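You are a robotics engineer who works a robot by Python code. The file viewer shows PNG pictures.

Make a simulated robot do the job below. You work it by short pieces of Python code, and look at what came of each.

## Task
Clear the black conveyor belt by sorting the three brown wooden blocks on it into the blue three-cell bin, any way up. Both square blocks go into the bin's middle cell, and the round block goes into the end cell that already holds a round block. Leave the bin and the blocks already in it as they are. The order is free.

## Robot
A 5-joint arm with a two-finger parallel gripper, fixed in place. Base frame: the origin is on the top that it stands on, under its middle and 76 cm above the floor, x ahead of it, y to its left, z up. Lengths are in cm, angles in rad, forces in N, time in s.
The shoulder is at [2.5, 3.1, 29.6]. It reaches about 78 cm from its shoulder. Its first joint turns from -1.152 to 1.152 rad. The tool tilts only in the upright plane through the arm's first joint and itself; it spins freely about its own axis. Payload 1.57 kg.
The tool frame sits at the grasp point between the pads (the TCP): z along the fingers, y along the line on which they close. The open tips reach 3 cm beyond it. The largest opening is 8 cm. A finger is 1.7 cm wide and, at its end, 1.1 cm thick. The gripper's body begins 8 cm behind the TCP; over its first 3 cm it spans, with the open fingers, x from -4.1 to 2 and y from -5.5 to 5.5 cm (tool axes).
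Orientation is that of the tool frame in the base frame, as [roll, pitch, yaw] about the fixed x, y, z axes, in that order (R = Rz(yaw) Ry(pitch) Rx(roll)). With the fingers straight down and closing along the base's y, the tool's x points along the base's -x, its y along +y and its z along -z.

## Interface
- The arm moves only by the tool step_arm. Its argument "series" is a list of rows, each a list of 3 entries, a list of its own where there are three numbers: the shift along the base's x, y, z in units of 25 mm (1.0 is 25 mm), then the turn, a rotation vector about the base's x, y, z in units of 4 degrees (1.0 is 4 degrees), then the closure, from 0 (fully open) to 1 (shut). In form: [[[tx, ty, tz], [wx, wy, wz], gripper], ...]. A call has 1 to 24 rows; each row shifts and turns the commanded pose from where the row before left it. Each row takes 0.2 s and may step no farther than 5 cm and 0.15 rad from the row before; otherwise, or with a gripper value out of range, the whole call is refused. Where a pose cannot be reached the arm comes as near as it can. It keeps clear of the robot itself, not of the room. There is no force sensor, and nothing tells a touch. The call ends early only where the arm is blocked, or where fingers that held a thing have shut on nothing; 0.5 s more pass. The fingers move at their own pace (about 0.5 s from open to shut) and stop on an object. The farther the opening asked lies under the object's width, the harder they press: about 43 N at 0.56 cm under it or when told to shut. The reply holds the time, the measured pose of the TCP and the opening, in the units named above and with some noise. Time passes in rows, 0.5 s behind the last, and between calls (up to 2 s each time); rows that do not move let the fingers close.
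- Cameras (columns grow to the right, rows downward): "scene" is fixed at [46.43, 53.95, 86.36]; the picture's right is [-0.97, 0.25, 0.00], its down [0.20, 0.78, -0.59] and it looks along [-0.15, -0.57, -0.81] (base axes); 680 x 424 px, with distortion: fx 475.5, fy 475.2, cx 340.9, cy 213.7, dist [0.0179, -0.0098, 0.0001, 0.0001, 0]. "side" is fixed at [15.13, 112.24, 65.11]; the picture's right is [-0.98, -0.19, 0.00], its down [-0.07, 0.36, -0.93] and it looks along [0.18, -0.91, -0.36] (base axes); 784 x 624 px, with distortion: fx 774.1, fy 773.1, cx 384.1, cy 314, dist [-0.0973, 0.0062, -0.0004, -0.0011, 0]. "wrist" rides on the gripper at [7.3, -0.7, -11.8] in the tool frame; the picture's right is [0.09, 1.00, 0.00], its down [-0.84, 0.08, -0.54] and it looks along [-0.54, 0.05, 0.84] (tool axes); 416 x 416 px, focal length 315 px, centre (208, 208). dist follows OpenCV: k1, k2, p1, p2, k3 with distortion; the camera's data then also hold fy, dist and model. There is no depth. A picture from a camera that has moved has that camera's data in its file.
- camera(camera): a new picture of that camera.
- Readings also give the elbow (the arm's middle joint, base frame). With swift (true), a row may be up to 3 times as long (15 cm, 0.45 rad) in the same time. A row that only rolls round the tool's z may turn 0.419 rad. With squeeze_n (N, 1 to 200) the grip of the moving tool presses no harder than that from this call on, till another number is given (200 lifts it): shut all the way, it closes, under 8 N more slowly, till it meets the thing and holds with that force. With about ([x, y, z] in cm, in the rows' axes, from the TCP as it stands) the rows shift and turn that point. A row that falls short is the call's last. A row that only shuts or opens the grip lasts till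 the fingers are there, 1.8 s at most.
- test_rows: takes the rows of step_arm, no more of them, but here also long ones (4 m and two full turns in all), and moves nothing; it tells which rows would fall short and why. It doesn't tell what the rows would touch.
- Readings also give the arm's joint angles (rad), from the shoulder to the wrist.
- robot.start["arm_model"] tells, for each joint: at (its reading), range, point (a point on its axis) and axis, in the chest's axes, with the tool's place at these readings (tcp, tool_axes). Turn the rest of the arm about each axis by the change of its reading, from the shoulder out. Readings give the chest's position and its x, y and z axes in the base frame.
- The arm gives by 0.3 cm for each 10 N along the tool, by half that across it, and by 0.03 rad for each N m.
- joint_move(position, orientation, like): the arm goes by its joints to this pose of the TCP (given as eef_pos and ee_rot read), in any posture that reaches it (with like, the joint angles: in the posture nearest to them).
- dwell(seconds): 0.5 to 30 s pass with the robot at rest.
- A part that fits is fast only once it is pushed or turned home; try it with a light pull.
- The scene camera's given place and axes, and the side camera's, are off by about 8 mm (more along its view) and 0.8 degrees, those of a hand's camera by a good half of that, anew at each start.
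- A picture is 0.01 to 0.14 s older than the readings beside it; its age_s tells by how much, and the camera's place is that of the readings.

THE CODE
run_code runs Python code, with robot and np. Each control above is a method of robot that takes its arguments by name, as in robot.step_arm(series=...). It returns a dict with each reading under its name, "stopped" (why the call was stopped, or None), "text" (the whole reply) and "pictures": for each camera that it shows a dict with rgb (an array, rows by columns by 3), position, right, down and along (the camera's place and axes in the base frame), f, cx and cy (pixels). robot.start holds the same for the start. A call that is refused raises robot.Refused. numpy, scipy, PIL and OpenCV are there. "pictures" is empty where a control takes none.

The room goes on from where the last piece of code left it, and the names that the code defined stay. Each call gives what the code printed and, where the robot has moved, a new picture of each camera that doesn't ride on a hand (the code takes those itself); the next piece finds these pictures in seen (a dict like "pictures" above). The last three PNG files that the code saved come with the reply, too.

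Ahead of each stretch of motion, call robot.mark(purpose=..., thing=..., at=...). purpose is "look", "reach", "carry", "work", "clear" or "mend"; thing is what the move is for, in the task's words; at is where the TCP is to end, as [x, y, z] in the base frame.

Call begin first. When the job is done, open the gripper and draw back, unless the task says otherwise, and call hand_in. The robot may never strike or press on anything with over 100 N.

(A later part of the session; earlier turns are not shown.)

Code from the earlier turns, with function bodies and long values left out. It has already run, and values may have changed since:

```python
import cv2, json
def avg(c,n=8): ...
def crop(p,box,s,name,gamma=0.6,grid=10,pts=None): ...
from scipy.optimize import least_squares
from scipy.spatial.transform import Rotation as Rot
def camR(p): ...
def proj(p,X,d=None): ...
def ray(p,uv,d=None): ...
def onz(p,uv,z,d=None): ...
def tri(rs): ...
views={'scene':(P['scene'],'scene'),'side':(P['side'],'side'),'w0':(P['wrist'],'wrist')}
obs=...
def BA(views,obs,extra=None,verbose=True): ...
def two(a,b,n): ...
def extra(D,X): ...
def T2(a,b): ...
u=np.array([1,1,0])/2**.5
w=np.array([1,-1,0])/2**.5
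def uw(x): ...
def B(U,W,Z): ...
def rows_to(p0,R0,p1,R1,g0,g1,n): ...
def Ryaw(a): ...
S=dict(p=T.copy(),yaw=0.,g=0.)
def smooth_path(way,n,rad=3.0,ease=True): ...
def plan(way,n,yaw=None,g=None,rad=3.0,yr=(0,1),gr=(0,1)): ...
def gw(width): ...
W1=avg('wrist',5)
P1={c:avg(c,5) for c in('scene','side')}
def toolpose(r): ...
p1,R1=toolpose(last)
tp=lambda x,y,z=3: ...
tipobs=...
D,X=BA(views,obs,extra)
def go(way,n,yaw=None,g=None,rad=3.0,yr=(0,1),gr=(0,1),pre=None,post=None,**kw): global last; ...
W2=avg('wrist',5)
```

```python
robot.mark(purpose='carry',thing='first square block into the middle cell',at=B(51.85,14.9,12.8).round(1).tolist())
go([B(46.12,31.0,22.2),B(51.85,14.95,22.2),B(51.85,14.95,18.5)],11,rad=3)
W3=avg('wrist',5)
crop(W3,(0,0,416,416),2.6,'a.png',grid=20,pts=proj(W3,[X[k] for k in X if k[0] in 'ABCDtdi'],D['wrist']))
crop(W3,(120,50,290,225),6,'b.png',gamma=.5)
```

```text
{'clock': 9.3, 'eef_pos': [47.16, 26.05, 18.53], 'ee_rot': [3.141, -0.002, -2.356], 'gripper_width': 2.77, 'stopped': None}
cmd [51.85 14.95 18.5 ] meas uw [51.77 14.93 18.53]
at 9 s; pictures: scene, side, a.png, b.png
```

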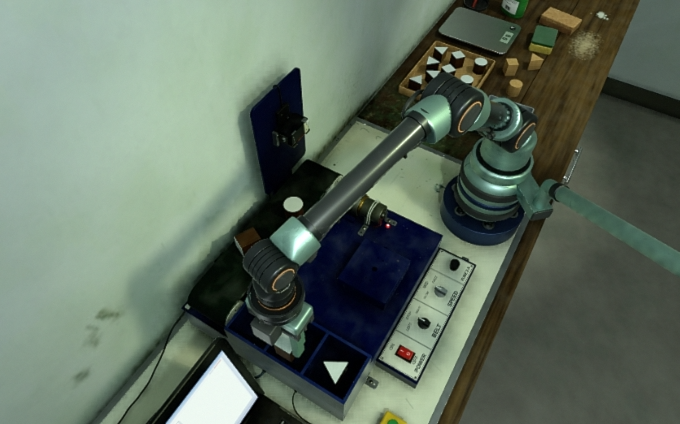

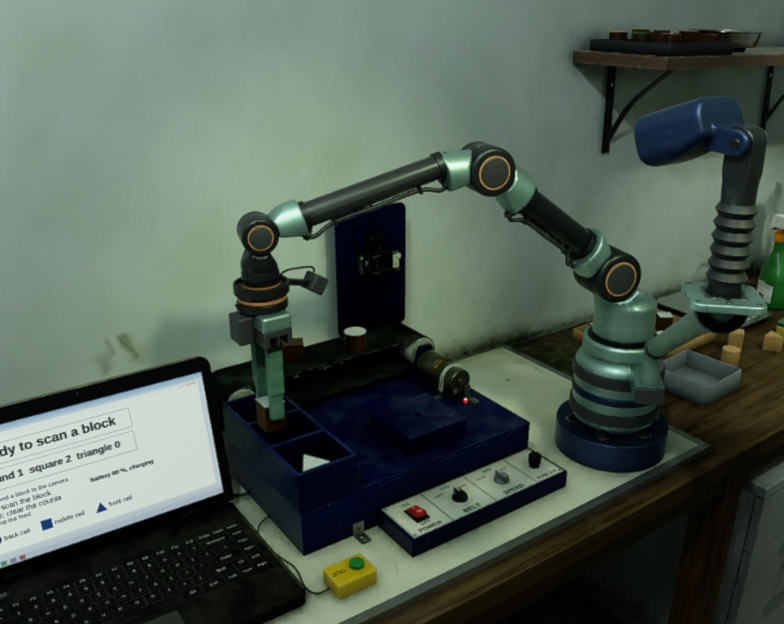

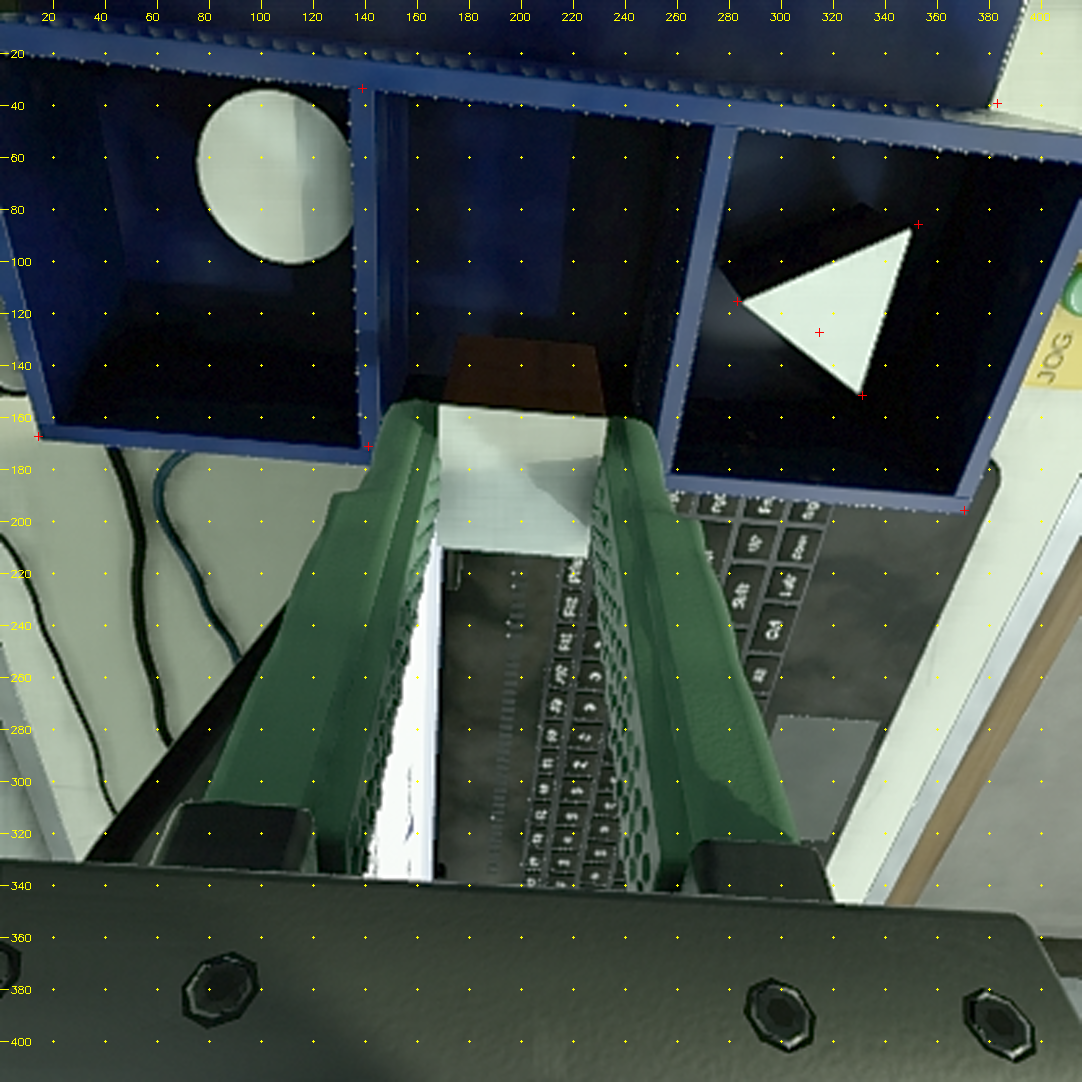

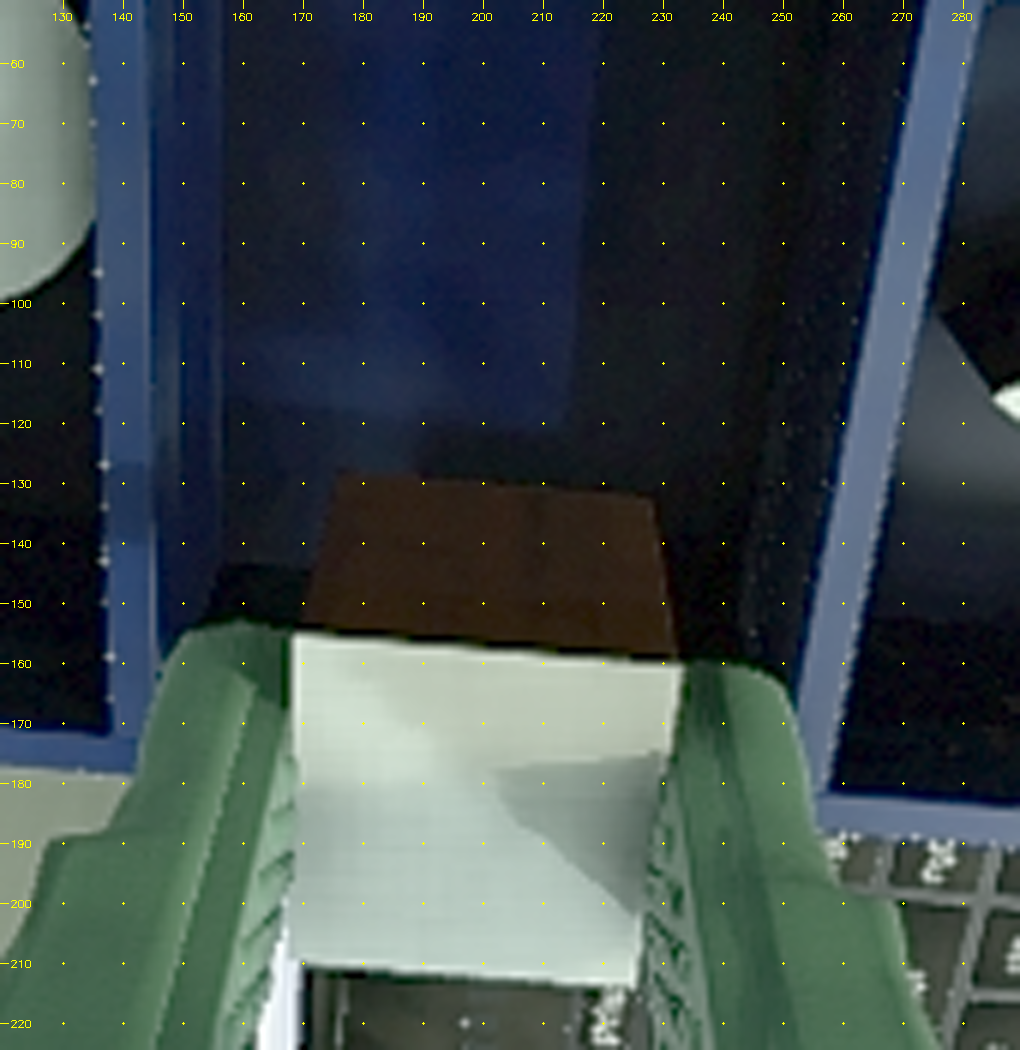

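```python
views['w3']=(W3,'wrist'); views['w2']=(W2,'wrist')
for k,uv in dict(B=(14.8,167.5),C=(371.5,196.3),t1=(284.3,115.8),t2=(351,86.7),t3=(331,151.8),d1=(139,33.6),d2=(141.7,171.8),Dbot=(380.5,41.5)).items(): obs[k]['w3']=uv
for k,uv in dict(A=(278.8,145.5),i1=(285,153),d1=(400.7,163.3),d2=(360,255.3),s2a=(134.7,58),s2d=(198.5,96.3)).items(): obs[k]['w2']=uv
D,X=BA(views,obs,extra,verbose=False)
print(D['wrist'],{k:uw(X[k]) for k in ['A','B','C','t1','t2','d1','d2','Dbot','s1a','s2a','s2b','s2c','s2d','R']})
dw=D['wrist']; zr=np.mean([X[k][2] for k in 'ABCD'])
for n,uv in dict(farL=(137.7,171.4),farR=(257.7,181.6),divL=(145.3,120),divL0=(136.5,120),divR=(260.8,120),nearL=(144,34.2),nearR=(274,47.7),endc=(20.5,162)).items(): print(n,uw(onz(W3,uv,zr,dw)))
zt=X['s1a'][2]-0.13
for uv in [(168.3,154.7),(233.3,160),(225.3,213.8),(167.5,210.3)]: print('blk',uw(onz(W3,uv,zt,dw)))
for uv in [(176,128),(228.3,132.3)]: print('blk bottom',uw(onz(W3,uv,zt-3.8,dw)))
for z in (7.2,7.5,7.8): print('floor',uw(onz(W3,(156.3,143.5),z,dw)),uw(onz(W3,(156.3,60),z,dw)))
def circle(p,seed,z,thr=110,excl=None):
    g=p['rgb'][...,1]; m=(g>thr).astype(np.uint8); n,lab=cv2.connectedComponents(m); m=lab==lab[seed[1],seed[0]]
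    ys,xs=np.nonzero(m); c=np.array([xs.mean(),ys.mean()]); from scipy.ndimage import map_coordinates
    E=[]
    for a in np.linspace(0,2*np.pi,90,endpoint=False):
        t=np.arange(0,70,.1); q=c+np.outer(t,[np.cos(a),np.sin(a)]); v=map_coordinates(g,[q[:,1],q[:,0]],order=1)
        i=np.argmax(v<thr); lo=max(i-25,0); th=(v[lo]+v[min(i+25,len(v)-1)])/2; j=lo+np.argmax(v[lo:]<th); E.append(q[j])
    Q=np.array([onz(p,e,z,dw) for e in E]); Q=np.c_[Q@u,Q@w]
    s=least_squares(lambda x:np.linalg.norm(Q-x[:2],axis=1)-x[2],np.r_[Q.mean(0),1.9],loss='cauchy',f_scale=.02)
    return s.x.round(3),np.median(abs(s.fun)).round(3)
for z in(10.6,10.8,11,11.2): print(z,circle(W3,(100,65),z,80),circle(W2,(340,180),z,100),circle(W1,(322,160),z,100))
```

```text
[ 0.4617525  -0.10386383 -0.06434882  0.01126958 -0.00288478 -0.00231952] {'A': array([45.52, 26.25, 12.54]), 'B': array([54.05, 26.23, 12.52]), 'C': array([54.06,  3.47, 12.54]), 't1': array([49.81,  9.93, 10.94]), 't2': array([47.77,  6.38, 10.91]), 'd1': array([46.03, 18.39, 12.46]), 'd2': array([53.55, 18.39, 12.66]), 'Dbot': array([45.53,  3.65,  7.02]), 's1a': array([44.53, 32.46, 17.33]), 's2a': array([40.86, 33.94, 16.43]), 's2b': array([37.48, 32.34, 16.42]), 's2c': array([38.66, 29.65, 16.43]), 's2d': array([42.12, 31.26, 16.43]), 'R': array([29.78, 28.92, 16.79])}
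farL [53.61 18.67 12.53]
farR [53.65 11.09 12.53]
divL [50.31 18.14 12.53]
divL0 [50.36 18.64 12.53]
divR [49.72 11.62 12.53]
nearL [46.03 18.14 12.53]
nearR [46.03 11.64 12.53]
endc [53.62 25.77 12.53]
blk [50.21 16.38 17.2 ]
blk [50.21 13.47 17.2 ]
blk [53.15 13.47 17.2 ]
blk [53.2  16.35 17.2 ]
blk bottom [50.32 16.34 13.4 ]
blk bottom [50.3  13.46 13.4 ]
floor [53.88 18.22  7.2 ] [47.98 18.23  7.2 ]
floor [53.75 18.18  7.5 ] [47.93 18.19  7.5 ]
floor [53.63 18.14  7.8 ] [47.88 18.15  7.8 ]
10.6 (array([48.19 , 20.607,  1.769]), np.float64(0.006)) (array([48.246, 20.435,  1.774]), np.float64(0.014)) (array([48.209, 20.437,  1.773]), np.float64(0.018))
10.8 (array([48.151, 20.552,  1.751]), np.float64(0.006)) (array([48.149, 20.545,  1.756]), np.float64(0.014)) (array([48.126, 20.528,  1.758]), np.float64(0.018))
11 (array([48.112, 20.497,  1.733]), np.float64(0.006)) (array([48.053, 20.654,  1.739]), np.float64(0.013)) (array([48.043, 20.619,  1.743]), np.float64(0.018))
11.2 (array([48.073, 20.442,  1.715]), np.float64(0.005)) (array([47.956, 20.764,  1.721]), np.float64(0.013)) (array([47.96 , 20.71 ,  1.728]), np.float64(0.018))
at 9 s; pictures: none, as the robot has not moved
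```

```python
go([B(51.97,14.92,12.68)],6)
W4=avg('wrist',5)
crop(W4,(0,0,416,416),2.6,'a.png',grid=20,pts=proj(W4,[X[k] for k in X if k[0] in 'ABCDtdi'],D['wrist']))
```

```text
{'clock': 10.9, 'eef_pos': [47.43, 26.15, 12.85], 'ee_rot': [3.141, -0.002, -2.356], 'gripper_width': 2.77, 'stopped': None}
cmd [51.97 14.92 12.68] meas uw [52.03 15.05 12.85]
at 11 s; pictures: scene, side, a.png
```

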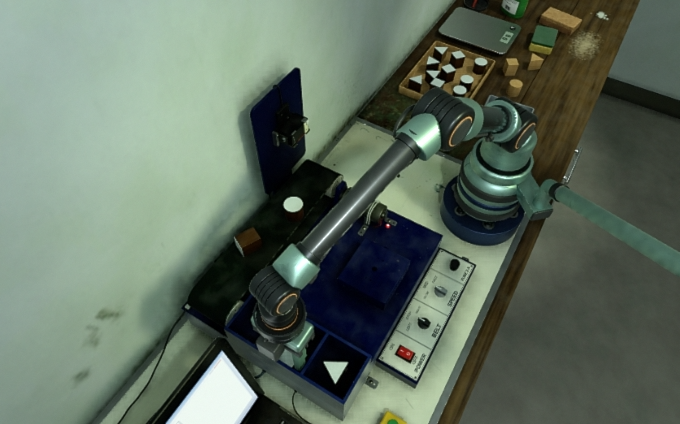

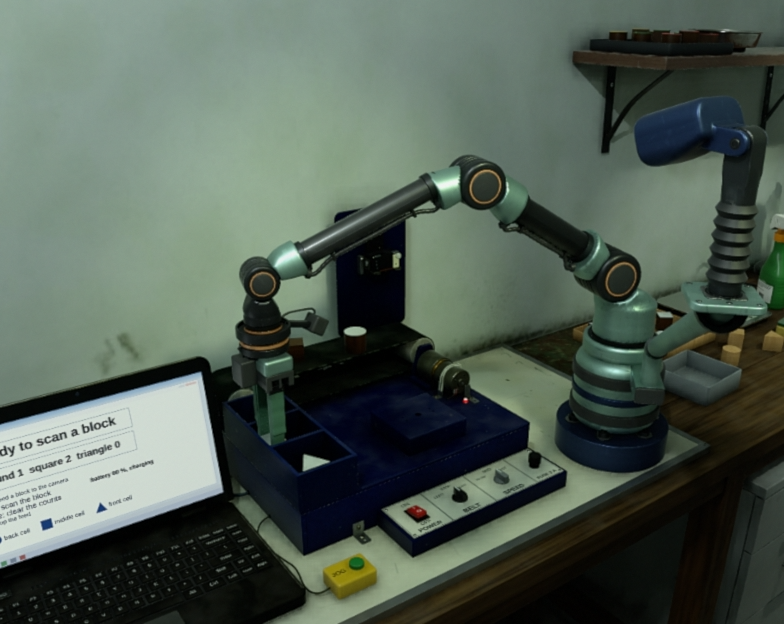

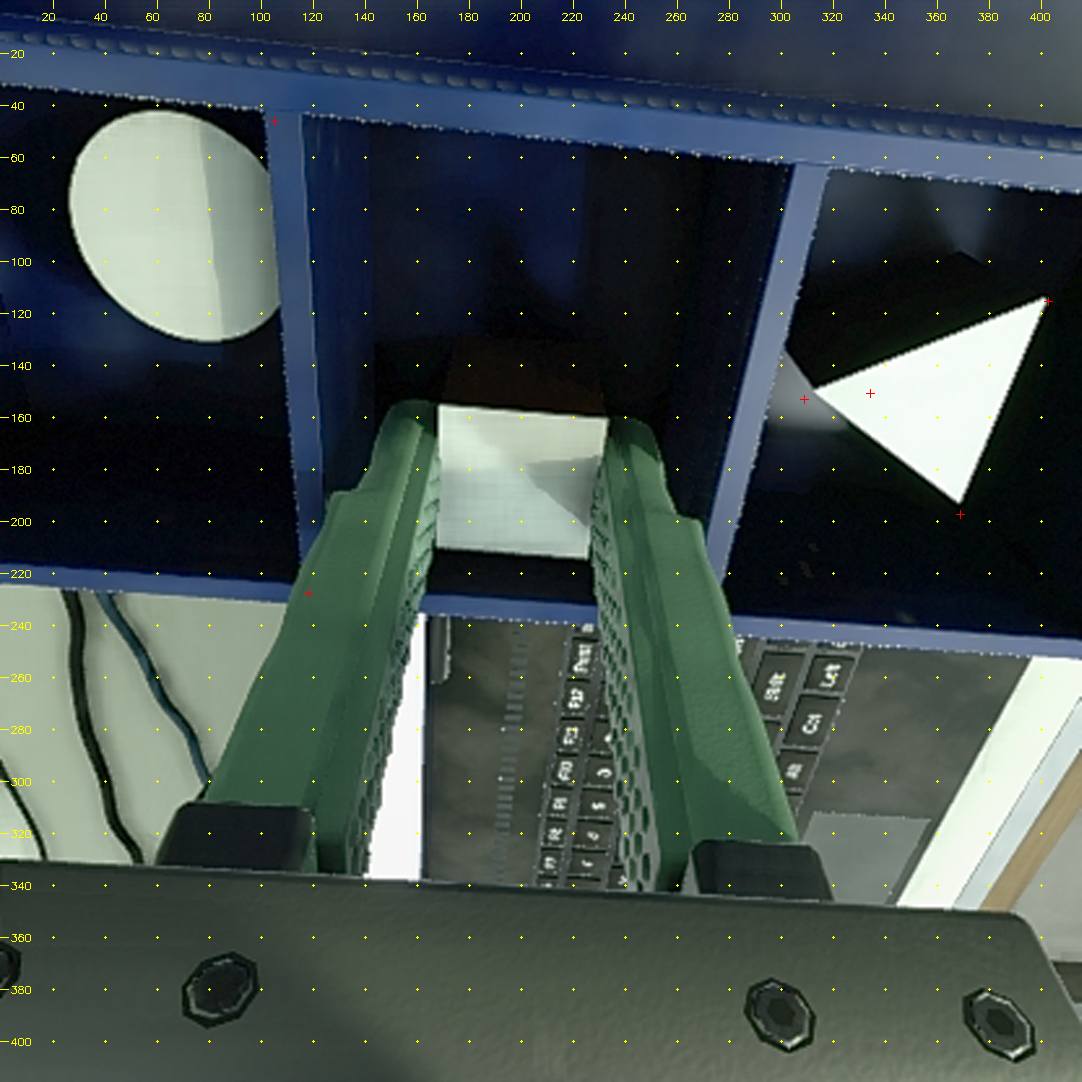

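```python
print(uw(W4['position']),uw(W3['position']),uw(W2['position']),uw(W1['position']))
robot.mark(purpose='clear',thing='first square block in the middle cell',at=B(51.97,14.92,17).round(1).tolist())
r=robot.step_arm(series=[[[0,0,0],[0,0,0],gw(3.55)]]); S['g']=gw(3.55); print(r['gripper_width'],uw(np.array(r['eef_pos'])))
robot.mark(purpose='reach',thing='lying square block on the belt',at=B(39.78,31.8,18.2).round(1).tolist())
go([B(51.97,14.92,23),B(39.8,31.8,24),B(39.8,31.8,21)],14,yaw=19.9,g=gw(5),rad=5,yr=(.2,.85),gr=(.2,.7))
W5=avg('wrist',5)
crop(W5,(0,0,416,416),2.6,'a.png',grid=20,pts=proj(W5,[X[k] for k in X if k[0] in 'ABCDtdi' or k[:2]=='s2'],D['wrist']))
```

```text
[44.61 15.56 24.32] [44.51 15.66 30.2 ] [38.83 31.72 30.42] [38.51 31.68 34.32]
3.49 [52.04 15.05 12.85]
{'clock': 14.7, 'eef_pos': [50.59, 5.44, 21.16], 'ee_rot': [-3.141, 0.001, -2.793], 'gripper_width': 5.01, 'stopped': None}
cmd [39.8 31.8 21. ] meas uw [39.62 31.93 21.16]
at 15 s; pictures: scene, side, a.png
```

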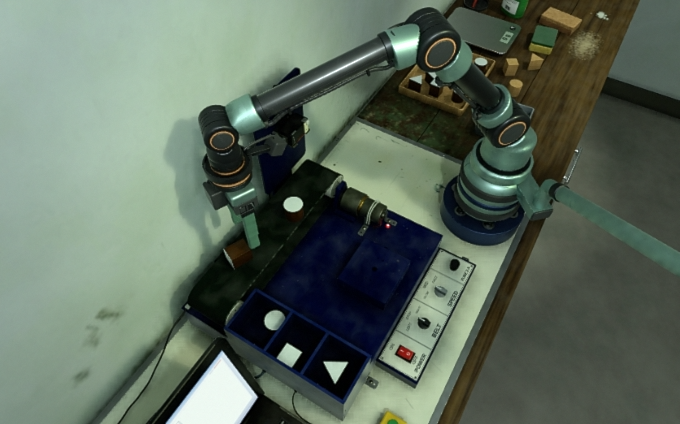

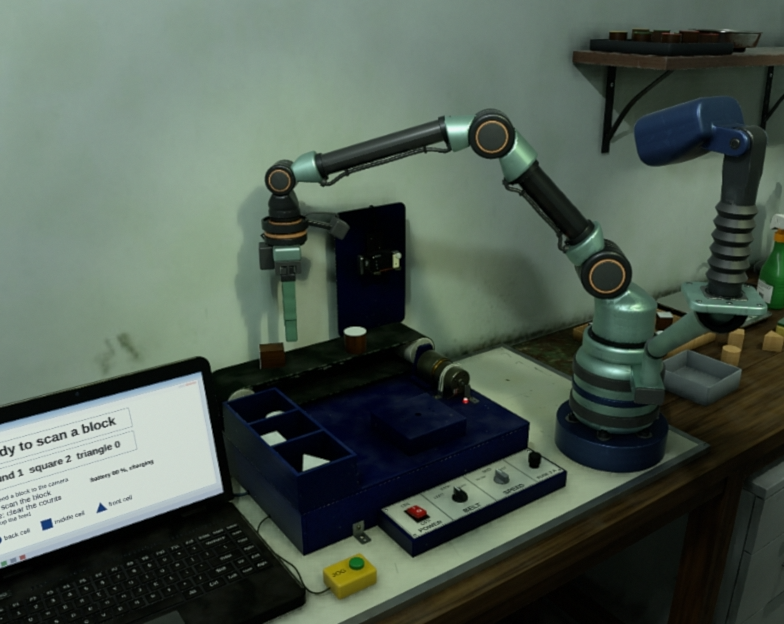

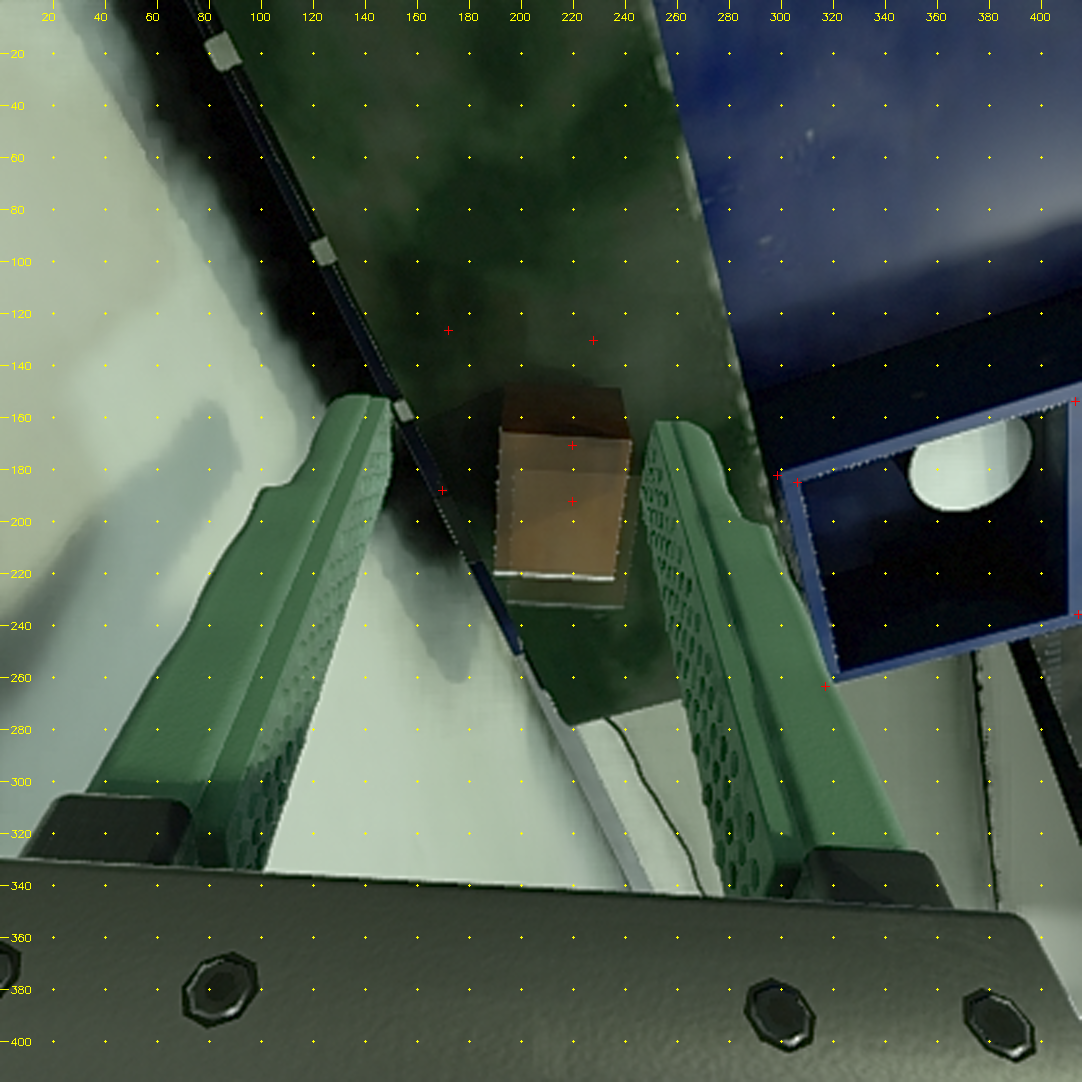

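```python
ims=[robot.camera(camera='wrist')['pictures']['wrist'] for i in range(6)]
for a in ims: print(a['age_s'],a['position'],np.abs(a['rgb'][140:260,170:260].astype(float)-ims[-1]['rgb'][140:260,170:260]).mean().round(2))
W5=avg('wrist',5); P5={c:avg(c,4) for c in('scene','side')}
crop(W5,(140,130,416,290),4.5,'a.png',grid=10,pts=proj(W5,[X[k] for k in X if k[0] in 'ABCDtdi'],D['wrist']))
crop(P5['scene'],(195,175,385,410),4.5,'b.png',pts=proj(P5['scene'],[X[k] for k in X if k[0] in 'ABCDtR' or k[:2]=='s2'],D['scene']))
crop(P5['side'],(215,300,385,480),6,'c.png',pts=proj(P5['side'],[X[k] for k in X if k[0] in 'ABCDtR' or k[:2]=='s2'],D['side']))
```

```text
0.026 [43.82  2.53 32.53] 1.15
0.026 [43.82  2.53 32.53] 1.24
0.026 [43.82  2.53 32.53] 1.78
0.026 [43.82  2.53 32.53] 2.5
0.026 [43.82  2.53 32.53] 2.18
0.026 [43.82  2.53 32.53] 0.0
at 15 s; pictures: a.png, b.png, c.png
```

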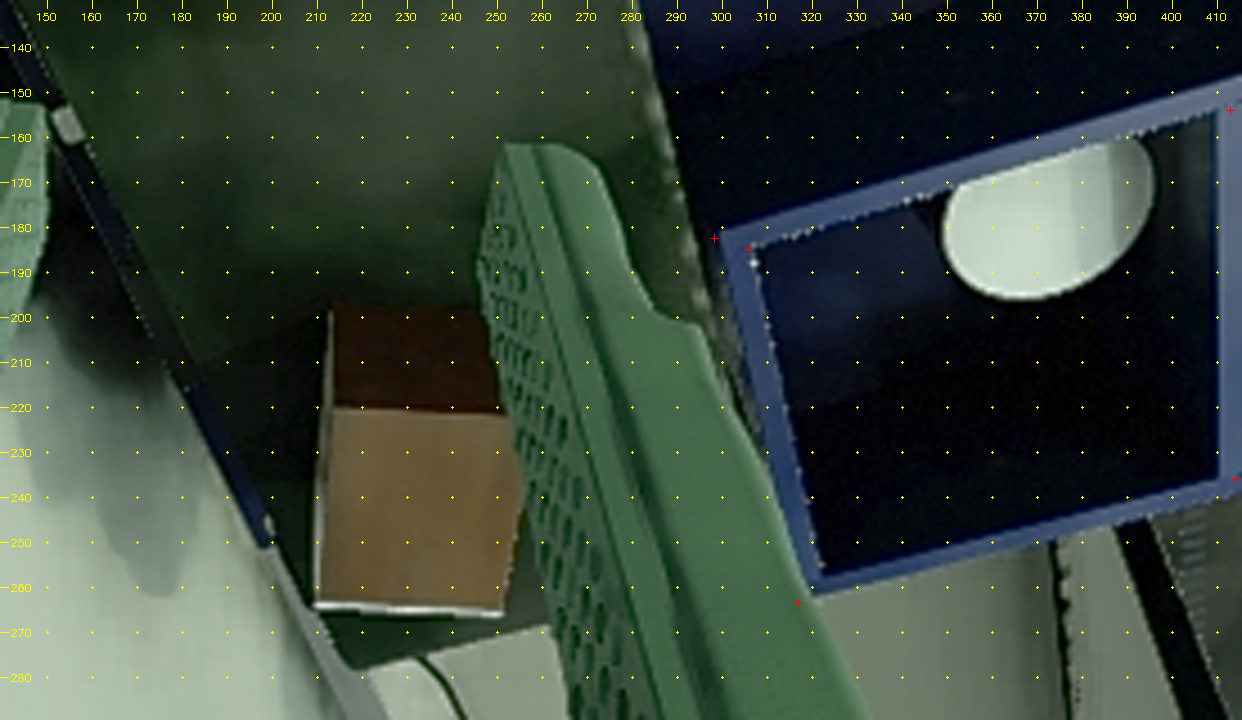

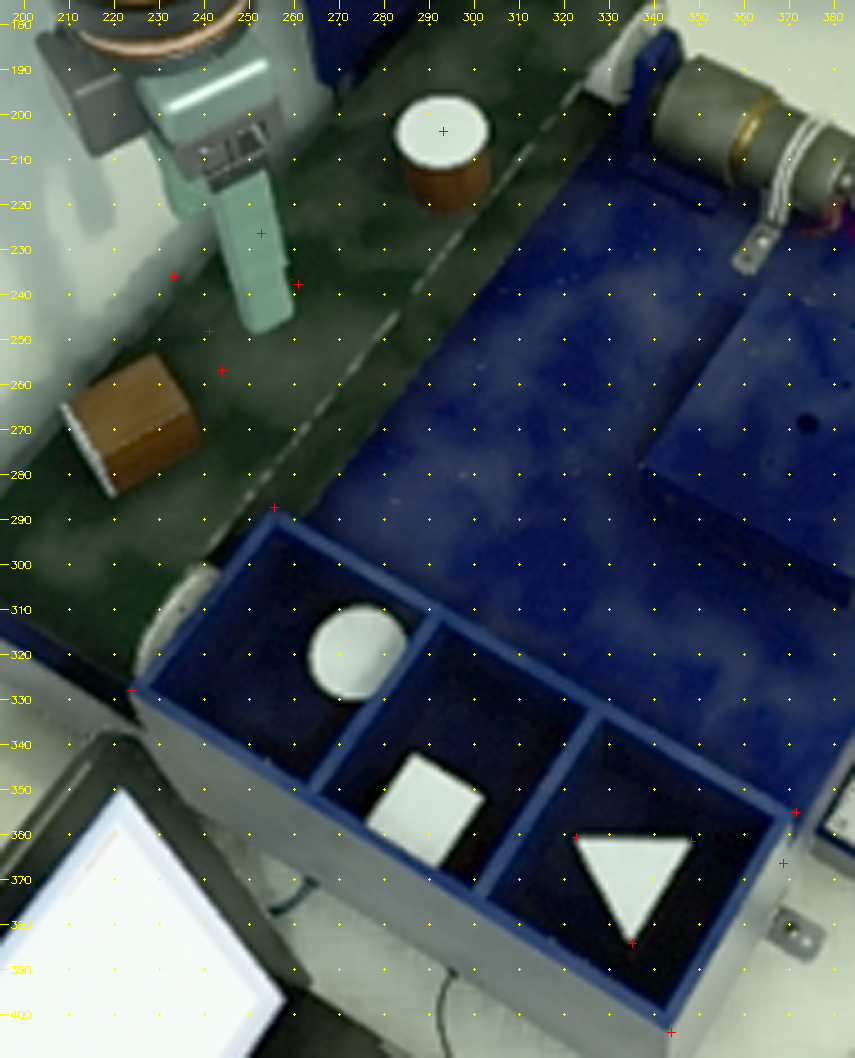

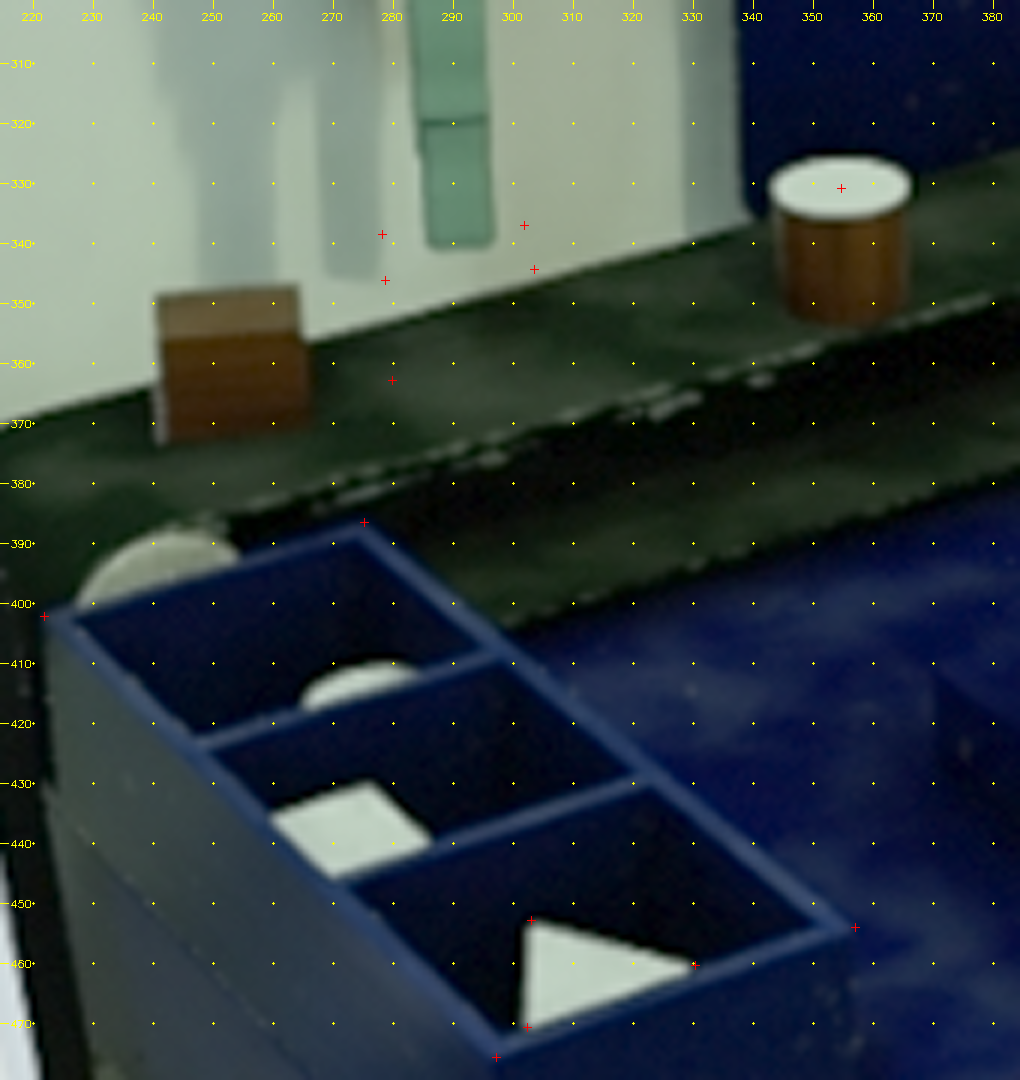

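```python
W5b=avg('wrist',5)
print('change',np.abs(W5b['rgb'][190:275,200:260]-W5['rgb'][190:275,200:260]).mean())
for uv in [(213.3,219.7),(209,264.8),(251.3,266.8),(252.5,221.7)]: print('w',uw(onz(W5,uv,16.44,dw)))
print('A',uw(onz(W5,(299.7,180.8),zr,dw)),uw(X['A']),'far inner',uw(onz(W5,(322.3,257.5),zr,dw)))
q=np.array([uw(onz(P5['scene'],uv,16.44,D['scene'])) for uv in [(208,264),(228.5,253.2),(237,265.3),(216.5,276.3)]]); print(q,q.mean(0))
q=np.array([uw(onz(P5['side'],uv,16.44,D['side'])) for uv in [(240,348.5),(264.3,347),(265,354.5),(240.5,356.5)]]); print(q,q.mean(0))
print([uw(onz(P5['scene'],uv,11.3,D['scene'])) for uv in [(286.8,341.7),(302.3,351.7)]])
```

```text
change 1.0043529411764707
w [43.88 32.27 16.44]
w [47.43 33.82 16.44]
w [48.63 31.1  16.44]
w [44.87 29.99 16.44]
A [45.42 26.12 12.53] [45.52 26.25 12.54] far inner [53.49 25.69 12.53]
[[47.49 34.02 16.44]
 [44.05 32.44 16.44]
 [45.16 29.73 16.44]
 [48.56 31.3  16.44]] [46.315  31.8725 16.44  ]
[[47.43 33.89 16.44]
 [44.11 32.25 16.44]
 [45.24 29.68 16.44]
 [48.59 31.14 16.44]] [46.3425 31.74   16.44  ]
[array([50.3 , 16.49, 11.3 ]), array([50.37, 13.41, 11.3 ])]
at 15 s; pictures: none, as the robot has not moved
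```

```python
robot.mark(purpose='reach',thing='lying square block on the belt',at=B(46.36,31.8,18.2).round(1).tolist())
go([B(46.44,31.82,21.2),B(46.44,31.82,18.12)],7,yaw=20.3,rad=2,yr=(0,.6))
W6=robot.camera(camera='wrist')['pictures']['wrist']
s2=[X[k]+u*6.6 for k in('s2a','s2b','s2c','s2d')]
crop(W6,(0,0,416,416),2.6,'a.png',grid=20,pts=proj(W6,s2+[X['A'],X['B']],dw))
```

```text
{'clock': 16.6, 'eef_pos': [55.27, 10.31, 18.08], 'ee_rot': [-3.14, -0.002, -2.788], 'gripper_width': 5.01, 'stopped': None}
cmd [46.44 31.82 18.12] meas uw [46.37 31.79 18.08]
at 17 s; pictures: scene, side, a.png
```

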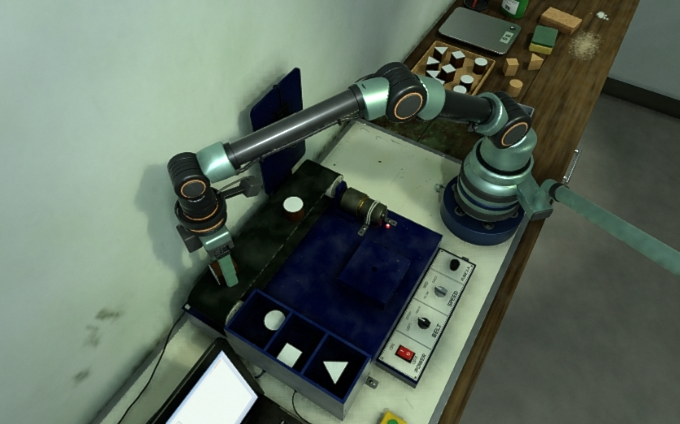

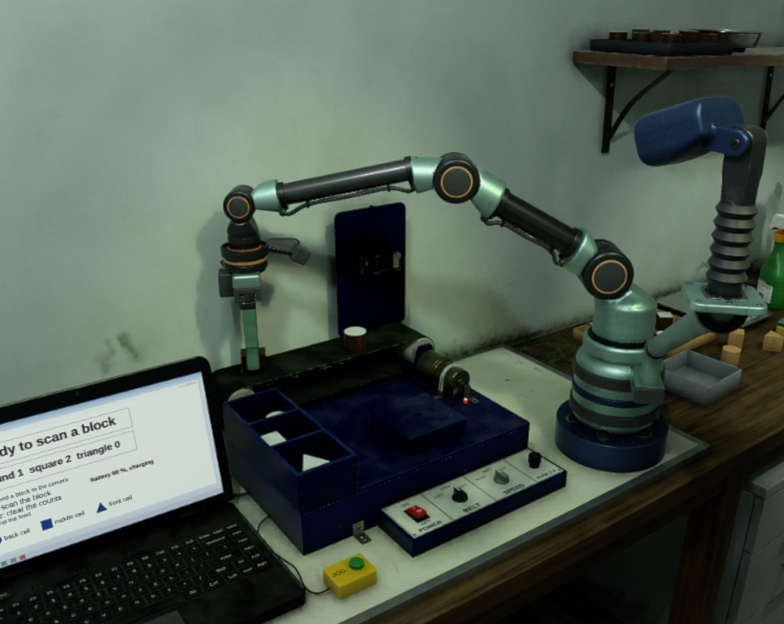

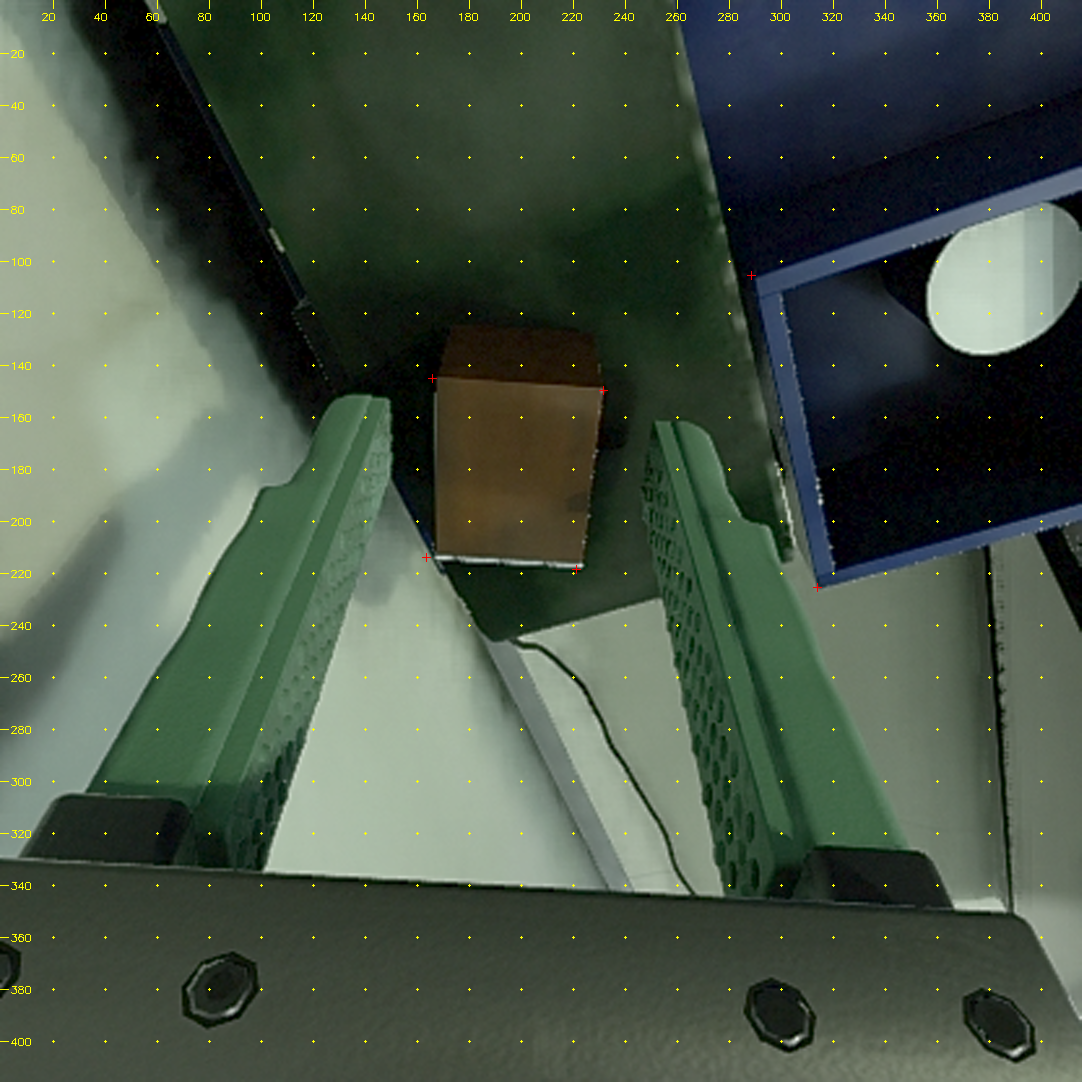

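```python
r=robot.step_arm(series=[[[0,0,0],[0,0,0],1.0]]); S['g']=1.0; print(r['gripper_width'],uw(np.array(r['eef_pos'])))
assert 2.5<r['gripper_width']<3.1
robot.mark(purpose='carry',thing='second square block into the middle cell',at=B(48.22,14.9,12.2).round(1).tolist())
go([B(46.44,31.82,21.6),B(48.27,14.9,21.6),B(48.27,14.9,17.9)],11,yaw=45,rad=3,yr=(.12,.85))
W7=avg('wrist',5)
crop(W7,(0,0,416,416),2.6,'a.png',grid=20,pts=proj(W7,[X[k] for k in X if k[0] in 'ABCDtdi'],dw))
crop(W7,(120,70,290,245),6,'b.png',gamma=.5)
```

```text
2.82 [46.39 31.8  18.07]
{'clock': 21.0, 'eef_pos': [44.64, 23.58, 17.75], 'ee_rot': [-3.14, 0.002, -2.358], 'gripper_width': 2.82, 'stopped': None}
cmd [48.27 14.9  17.9 ] meas uw [48.24 14.89 17.75]
at 21 s; pictures: scene, side, a.png, b.png
```

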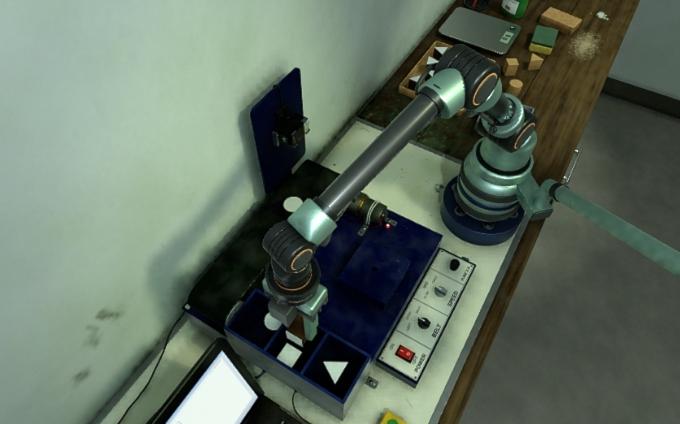

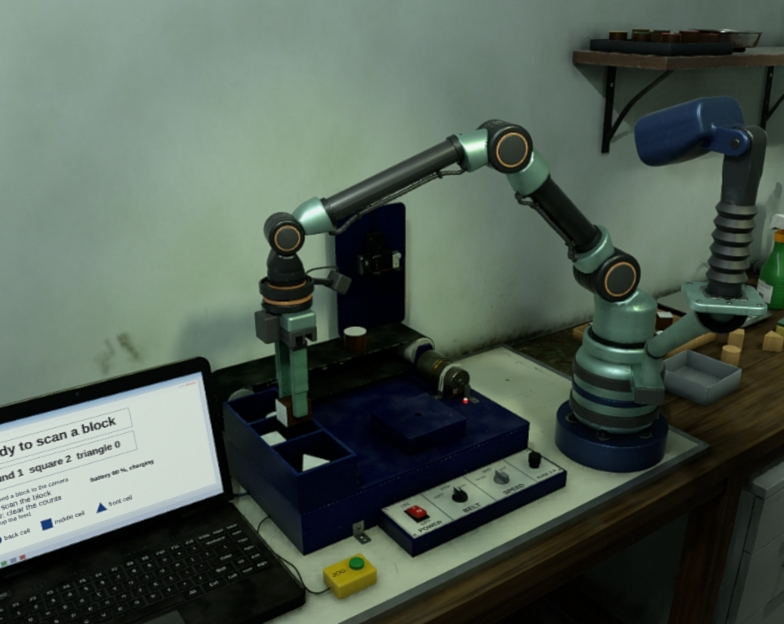

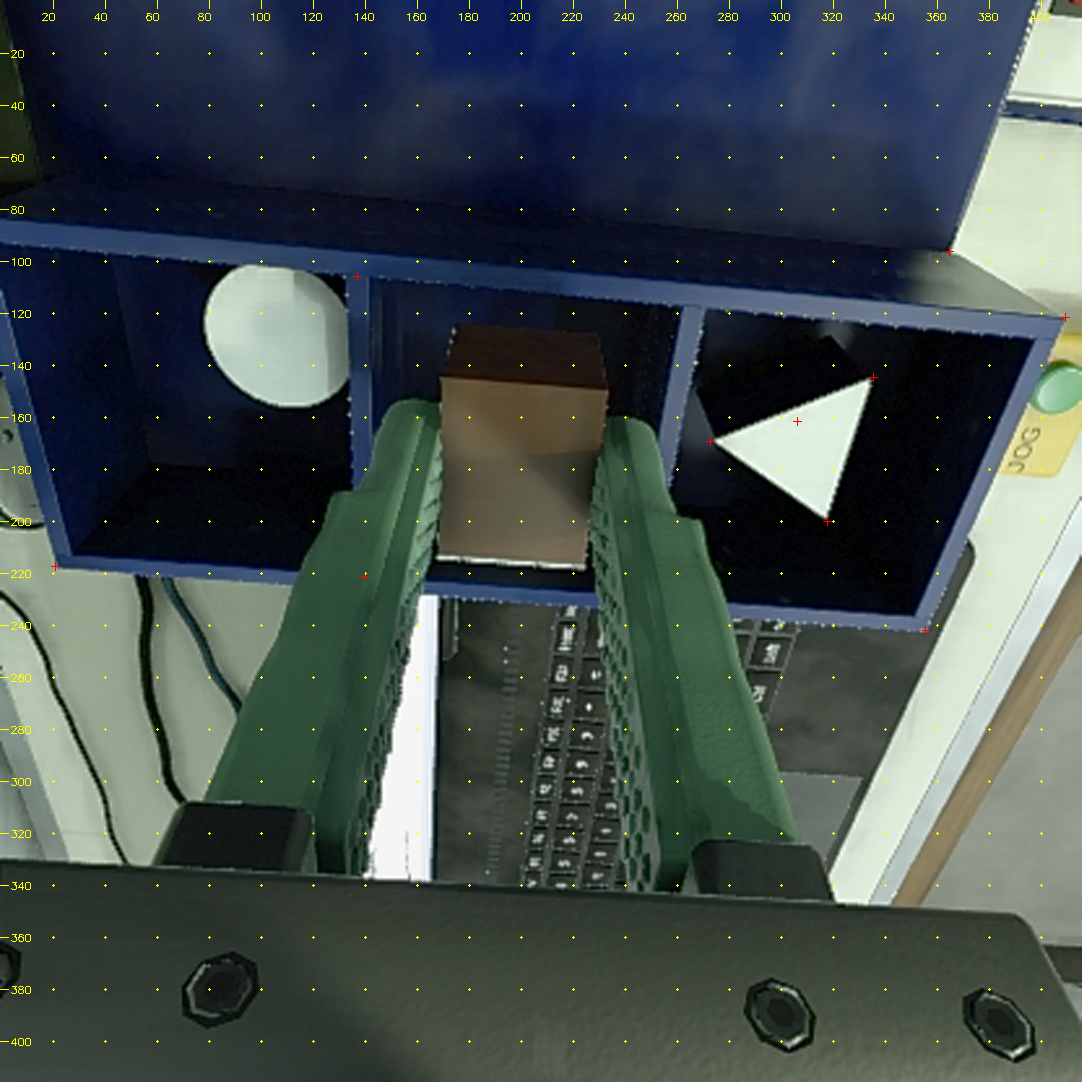

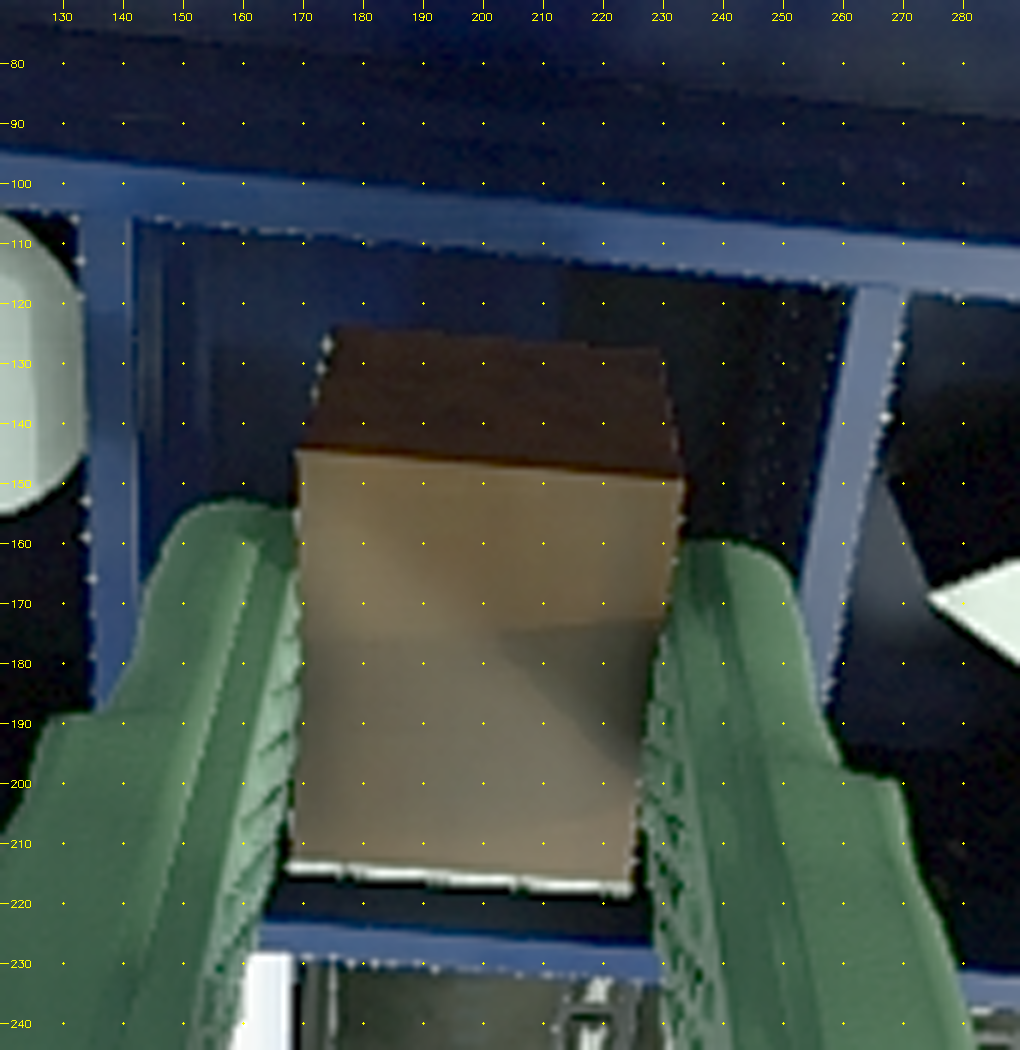

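```python
zt=16.44+W7['position'][2]-W6['position'][2]; print(zt,uw(W7['position']))
for uv in [(169,144.2),(233.5,149.2),(224.8,218.8),(167.2,214.8)]: print('blk',uw(onz(W7,uv,zt,dw)))
for uv in [(174.8,123.5),(229.5,127.7)]: print('blk bottom',uw(onz(W7,uv,zt-2.95,dw)))
for uv in [(141.7,106.2),(262,117.3),(200,225)]: print('rim',uw(onz(W7,uv,zr,dw)))
print('first block vs rim at release',uw(onz(W4,(168.3,154.7),11.33,dw)),uw(onz(W4,(233.3,160),11.33,dw)),uw(onz(W4,(115.5,43.5),zr,dw)),uw(onz(W4,(200,230),zr,dw)))
```

```text
16.310000000000006 [41.11 15.53 29.57]
blk [46.45 16.27 16.31]
blk [46.43 13.39 16.31]
blk [50.27 13.3  16.31]
blk [50.29 16.27 16.31]
blk bottom [46.5  16.27 13.36]
blk bottom [46.46 13.39 13.36]
rim [46.01 18.12 12.53]
rim [46.01 11.61 12.53]
rim [53.59 14.4  12.53]
first block vs rim at release [50.29 16.29 11.33] [50.29 13.38 11.33] [45.91 18.02 12.53] [53.43 14.61 12.53]
at 21 s; pictures: none, as the robot has not moved
```

```python
go([B(48.1,14.92,16.3),B(48.1,14.92,12.18)],6,rad=1)
W8=avg('wrist',5)
crop(W8,(0,0,416,416),2.6,'a.png',grid=20,pts=proj(W8,[X[k] for k in X if k[0] in 'ABCDtdi'],dw))
```

```text
{'clock': 22.6, 'eef_pos': [44.49, 23.48, 12.16], 'ee_rot': [-3.138, 0.004, -2.358], 'gripper_width': 2.82, 'stopped': None}
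cmd [48.1  14.92 12.18] meas uw [48.06 14.86 12.16]
at 23 s; pictures: scene, side, a.png
```

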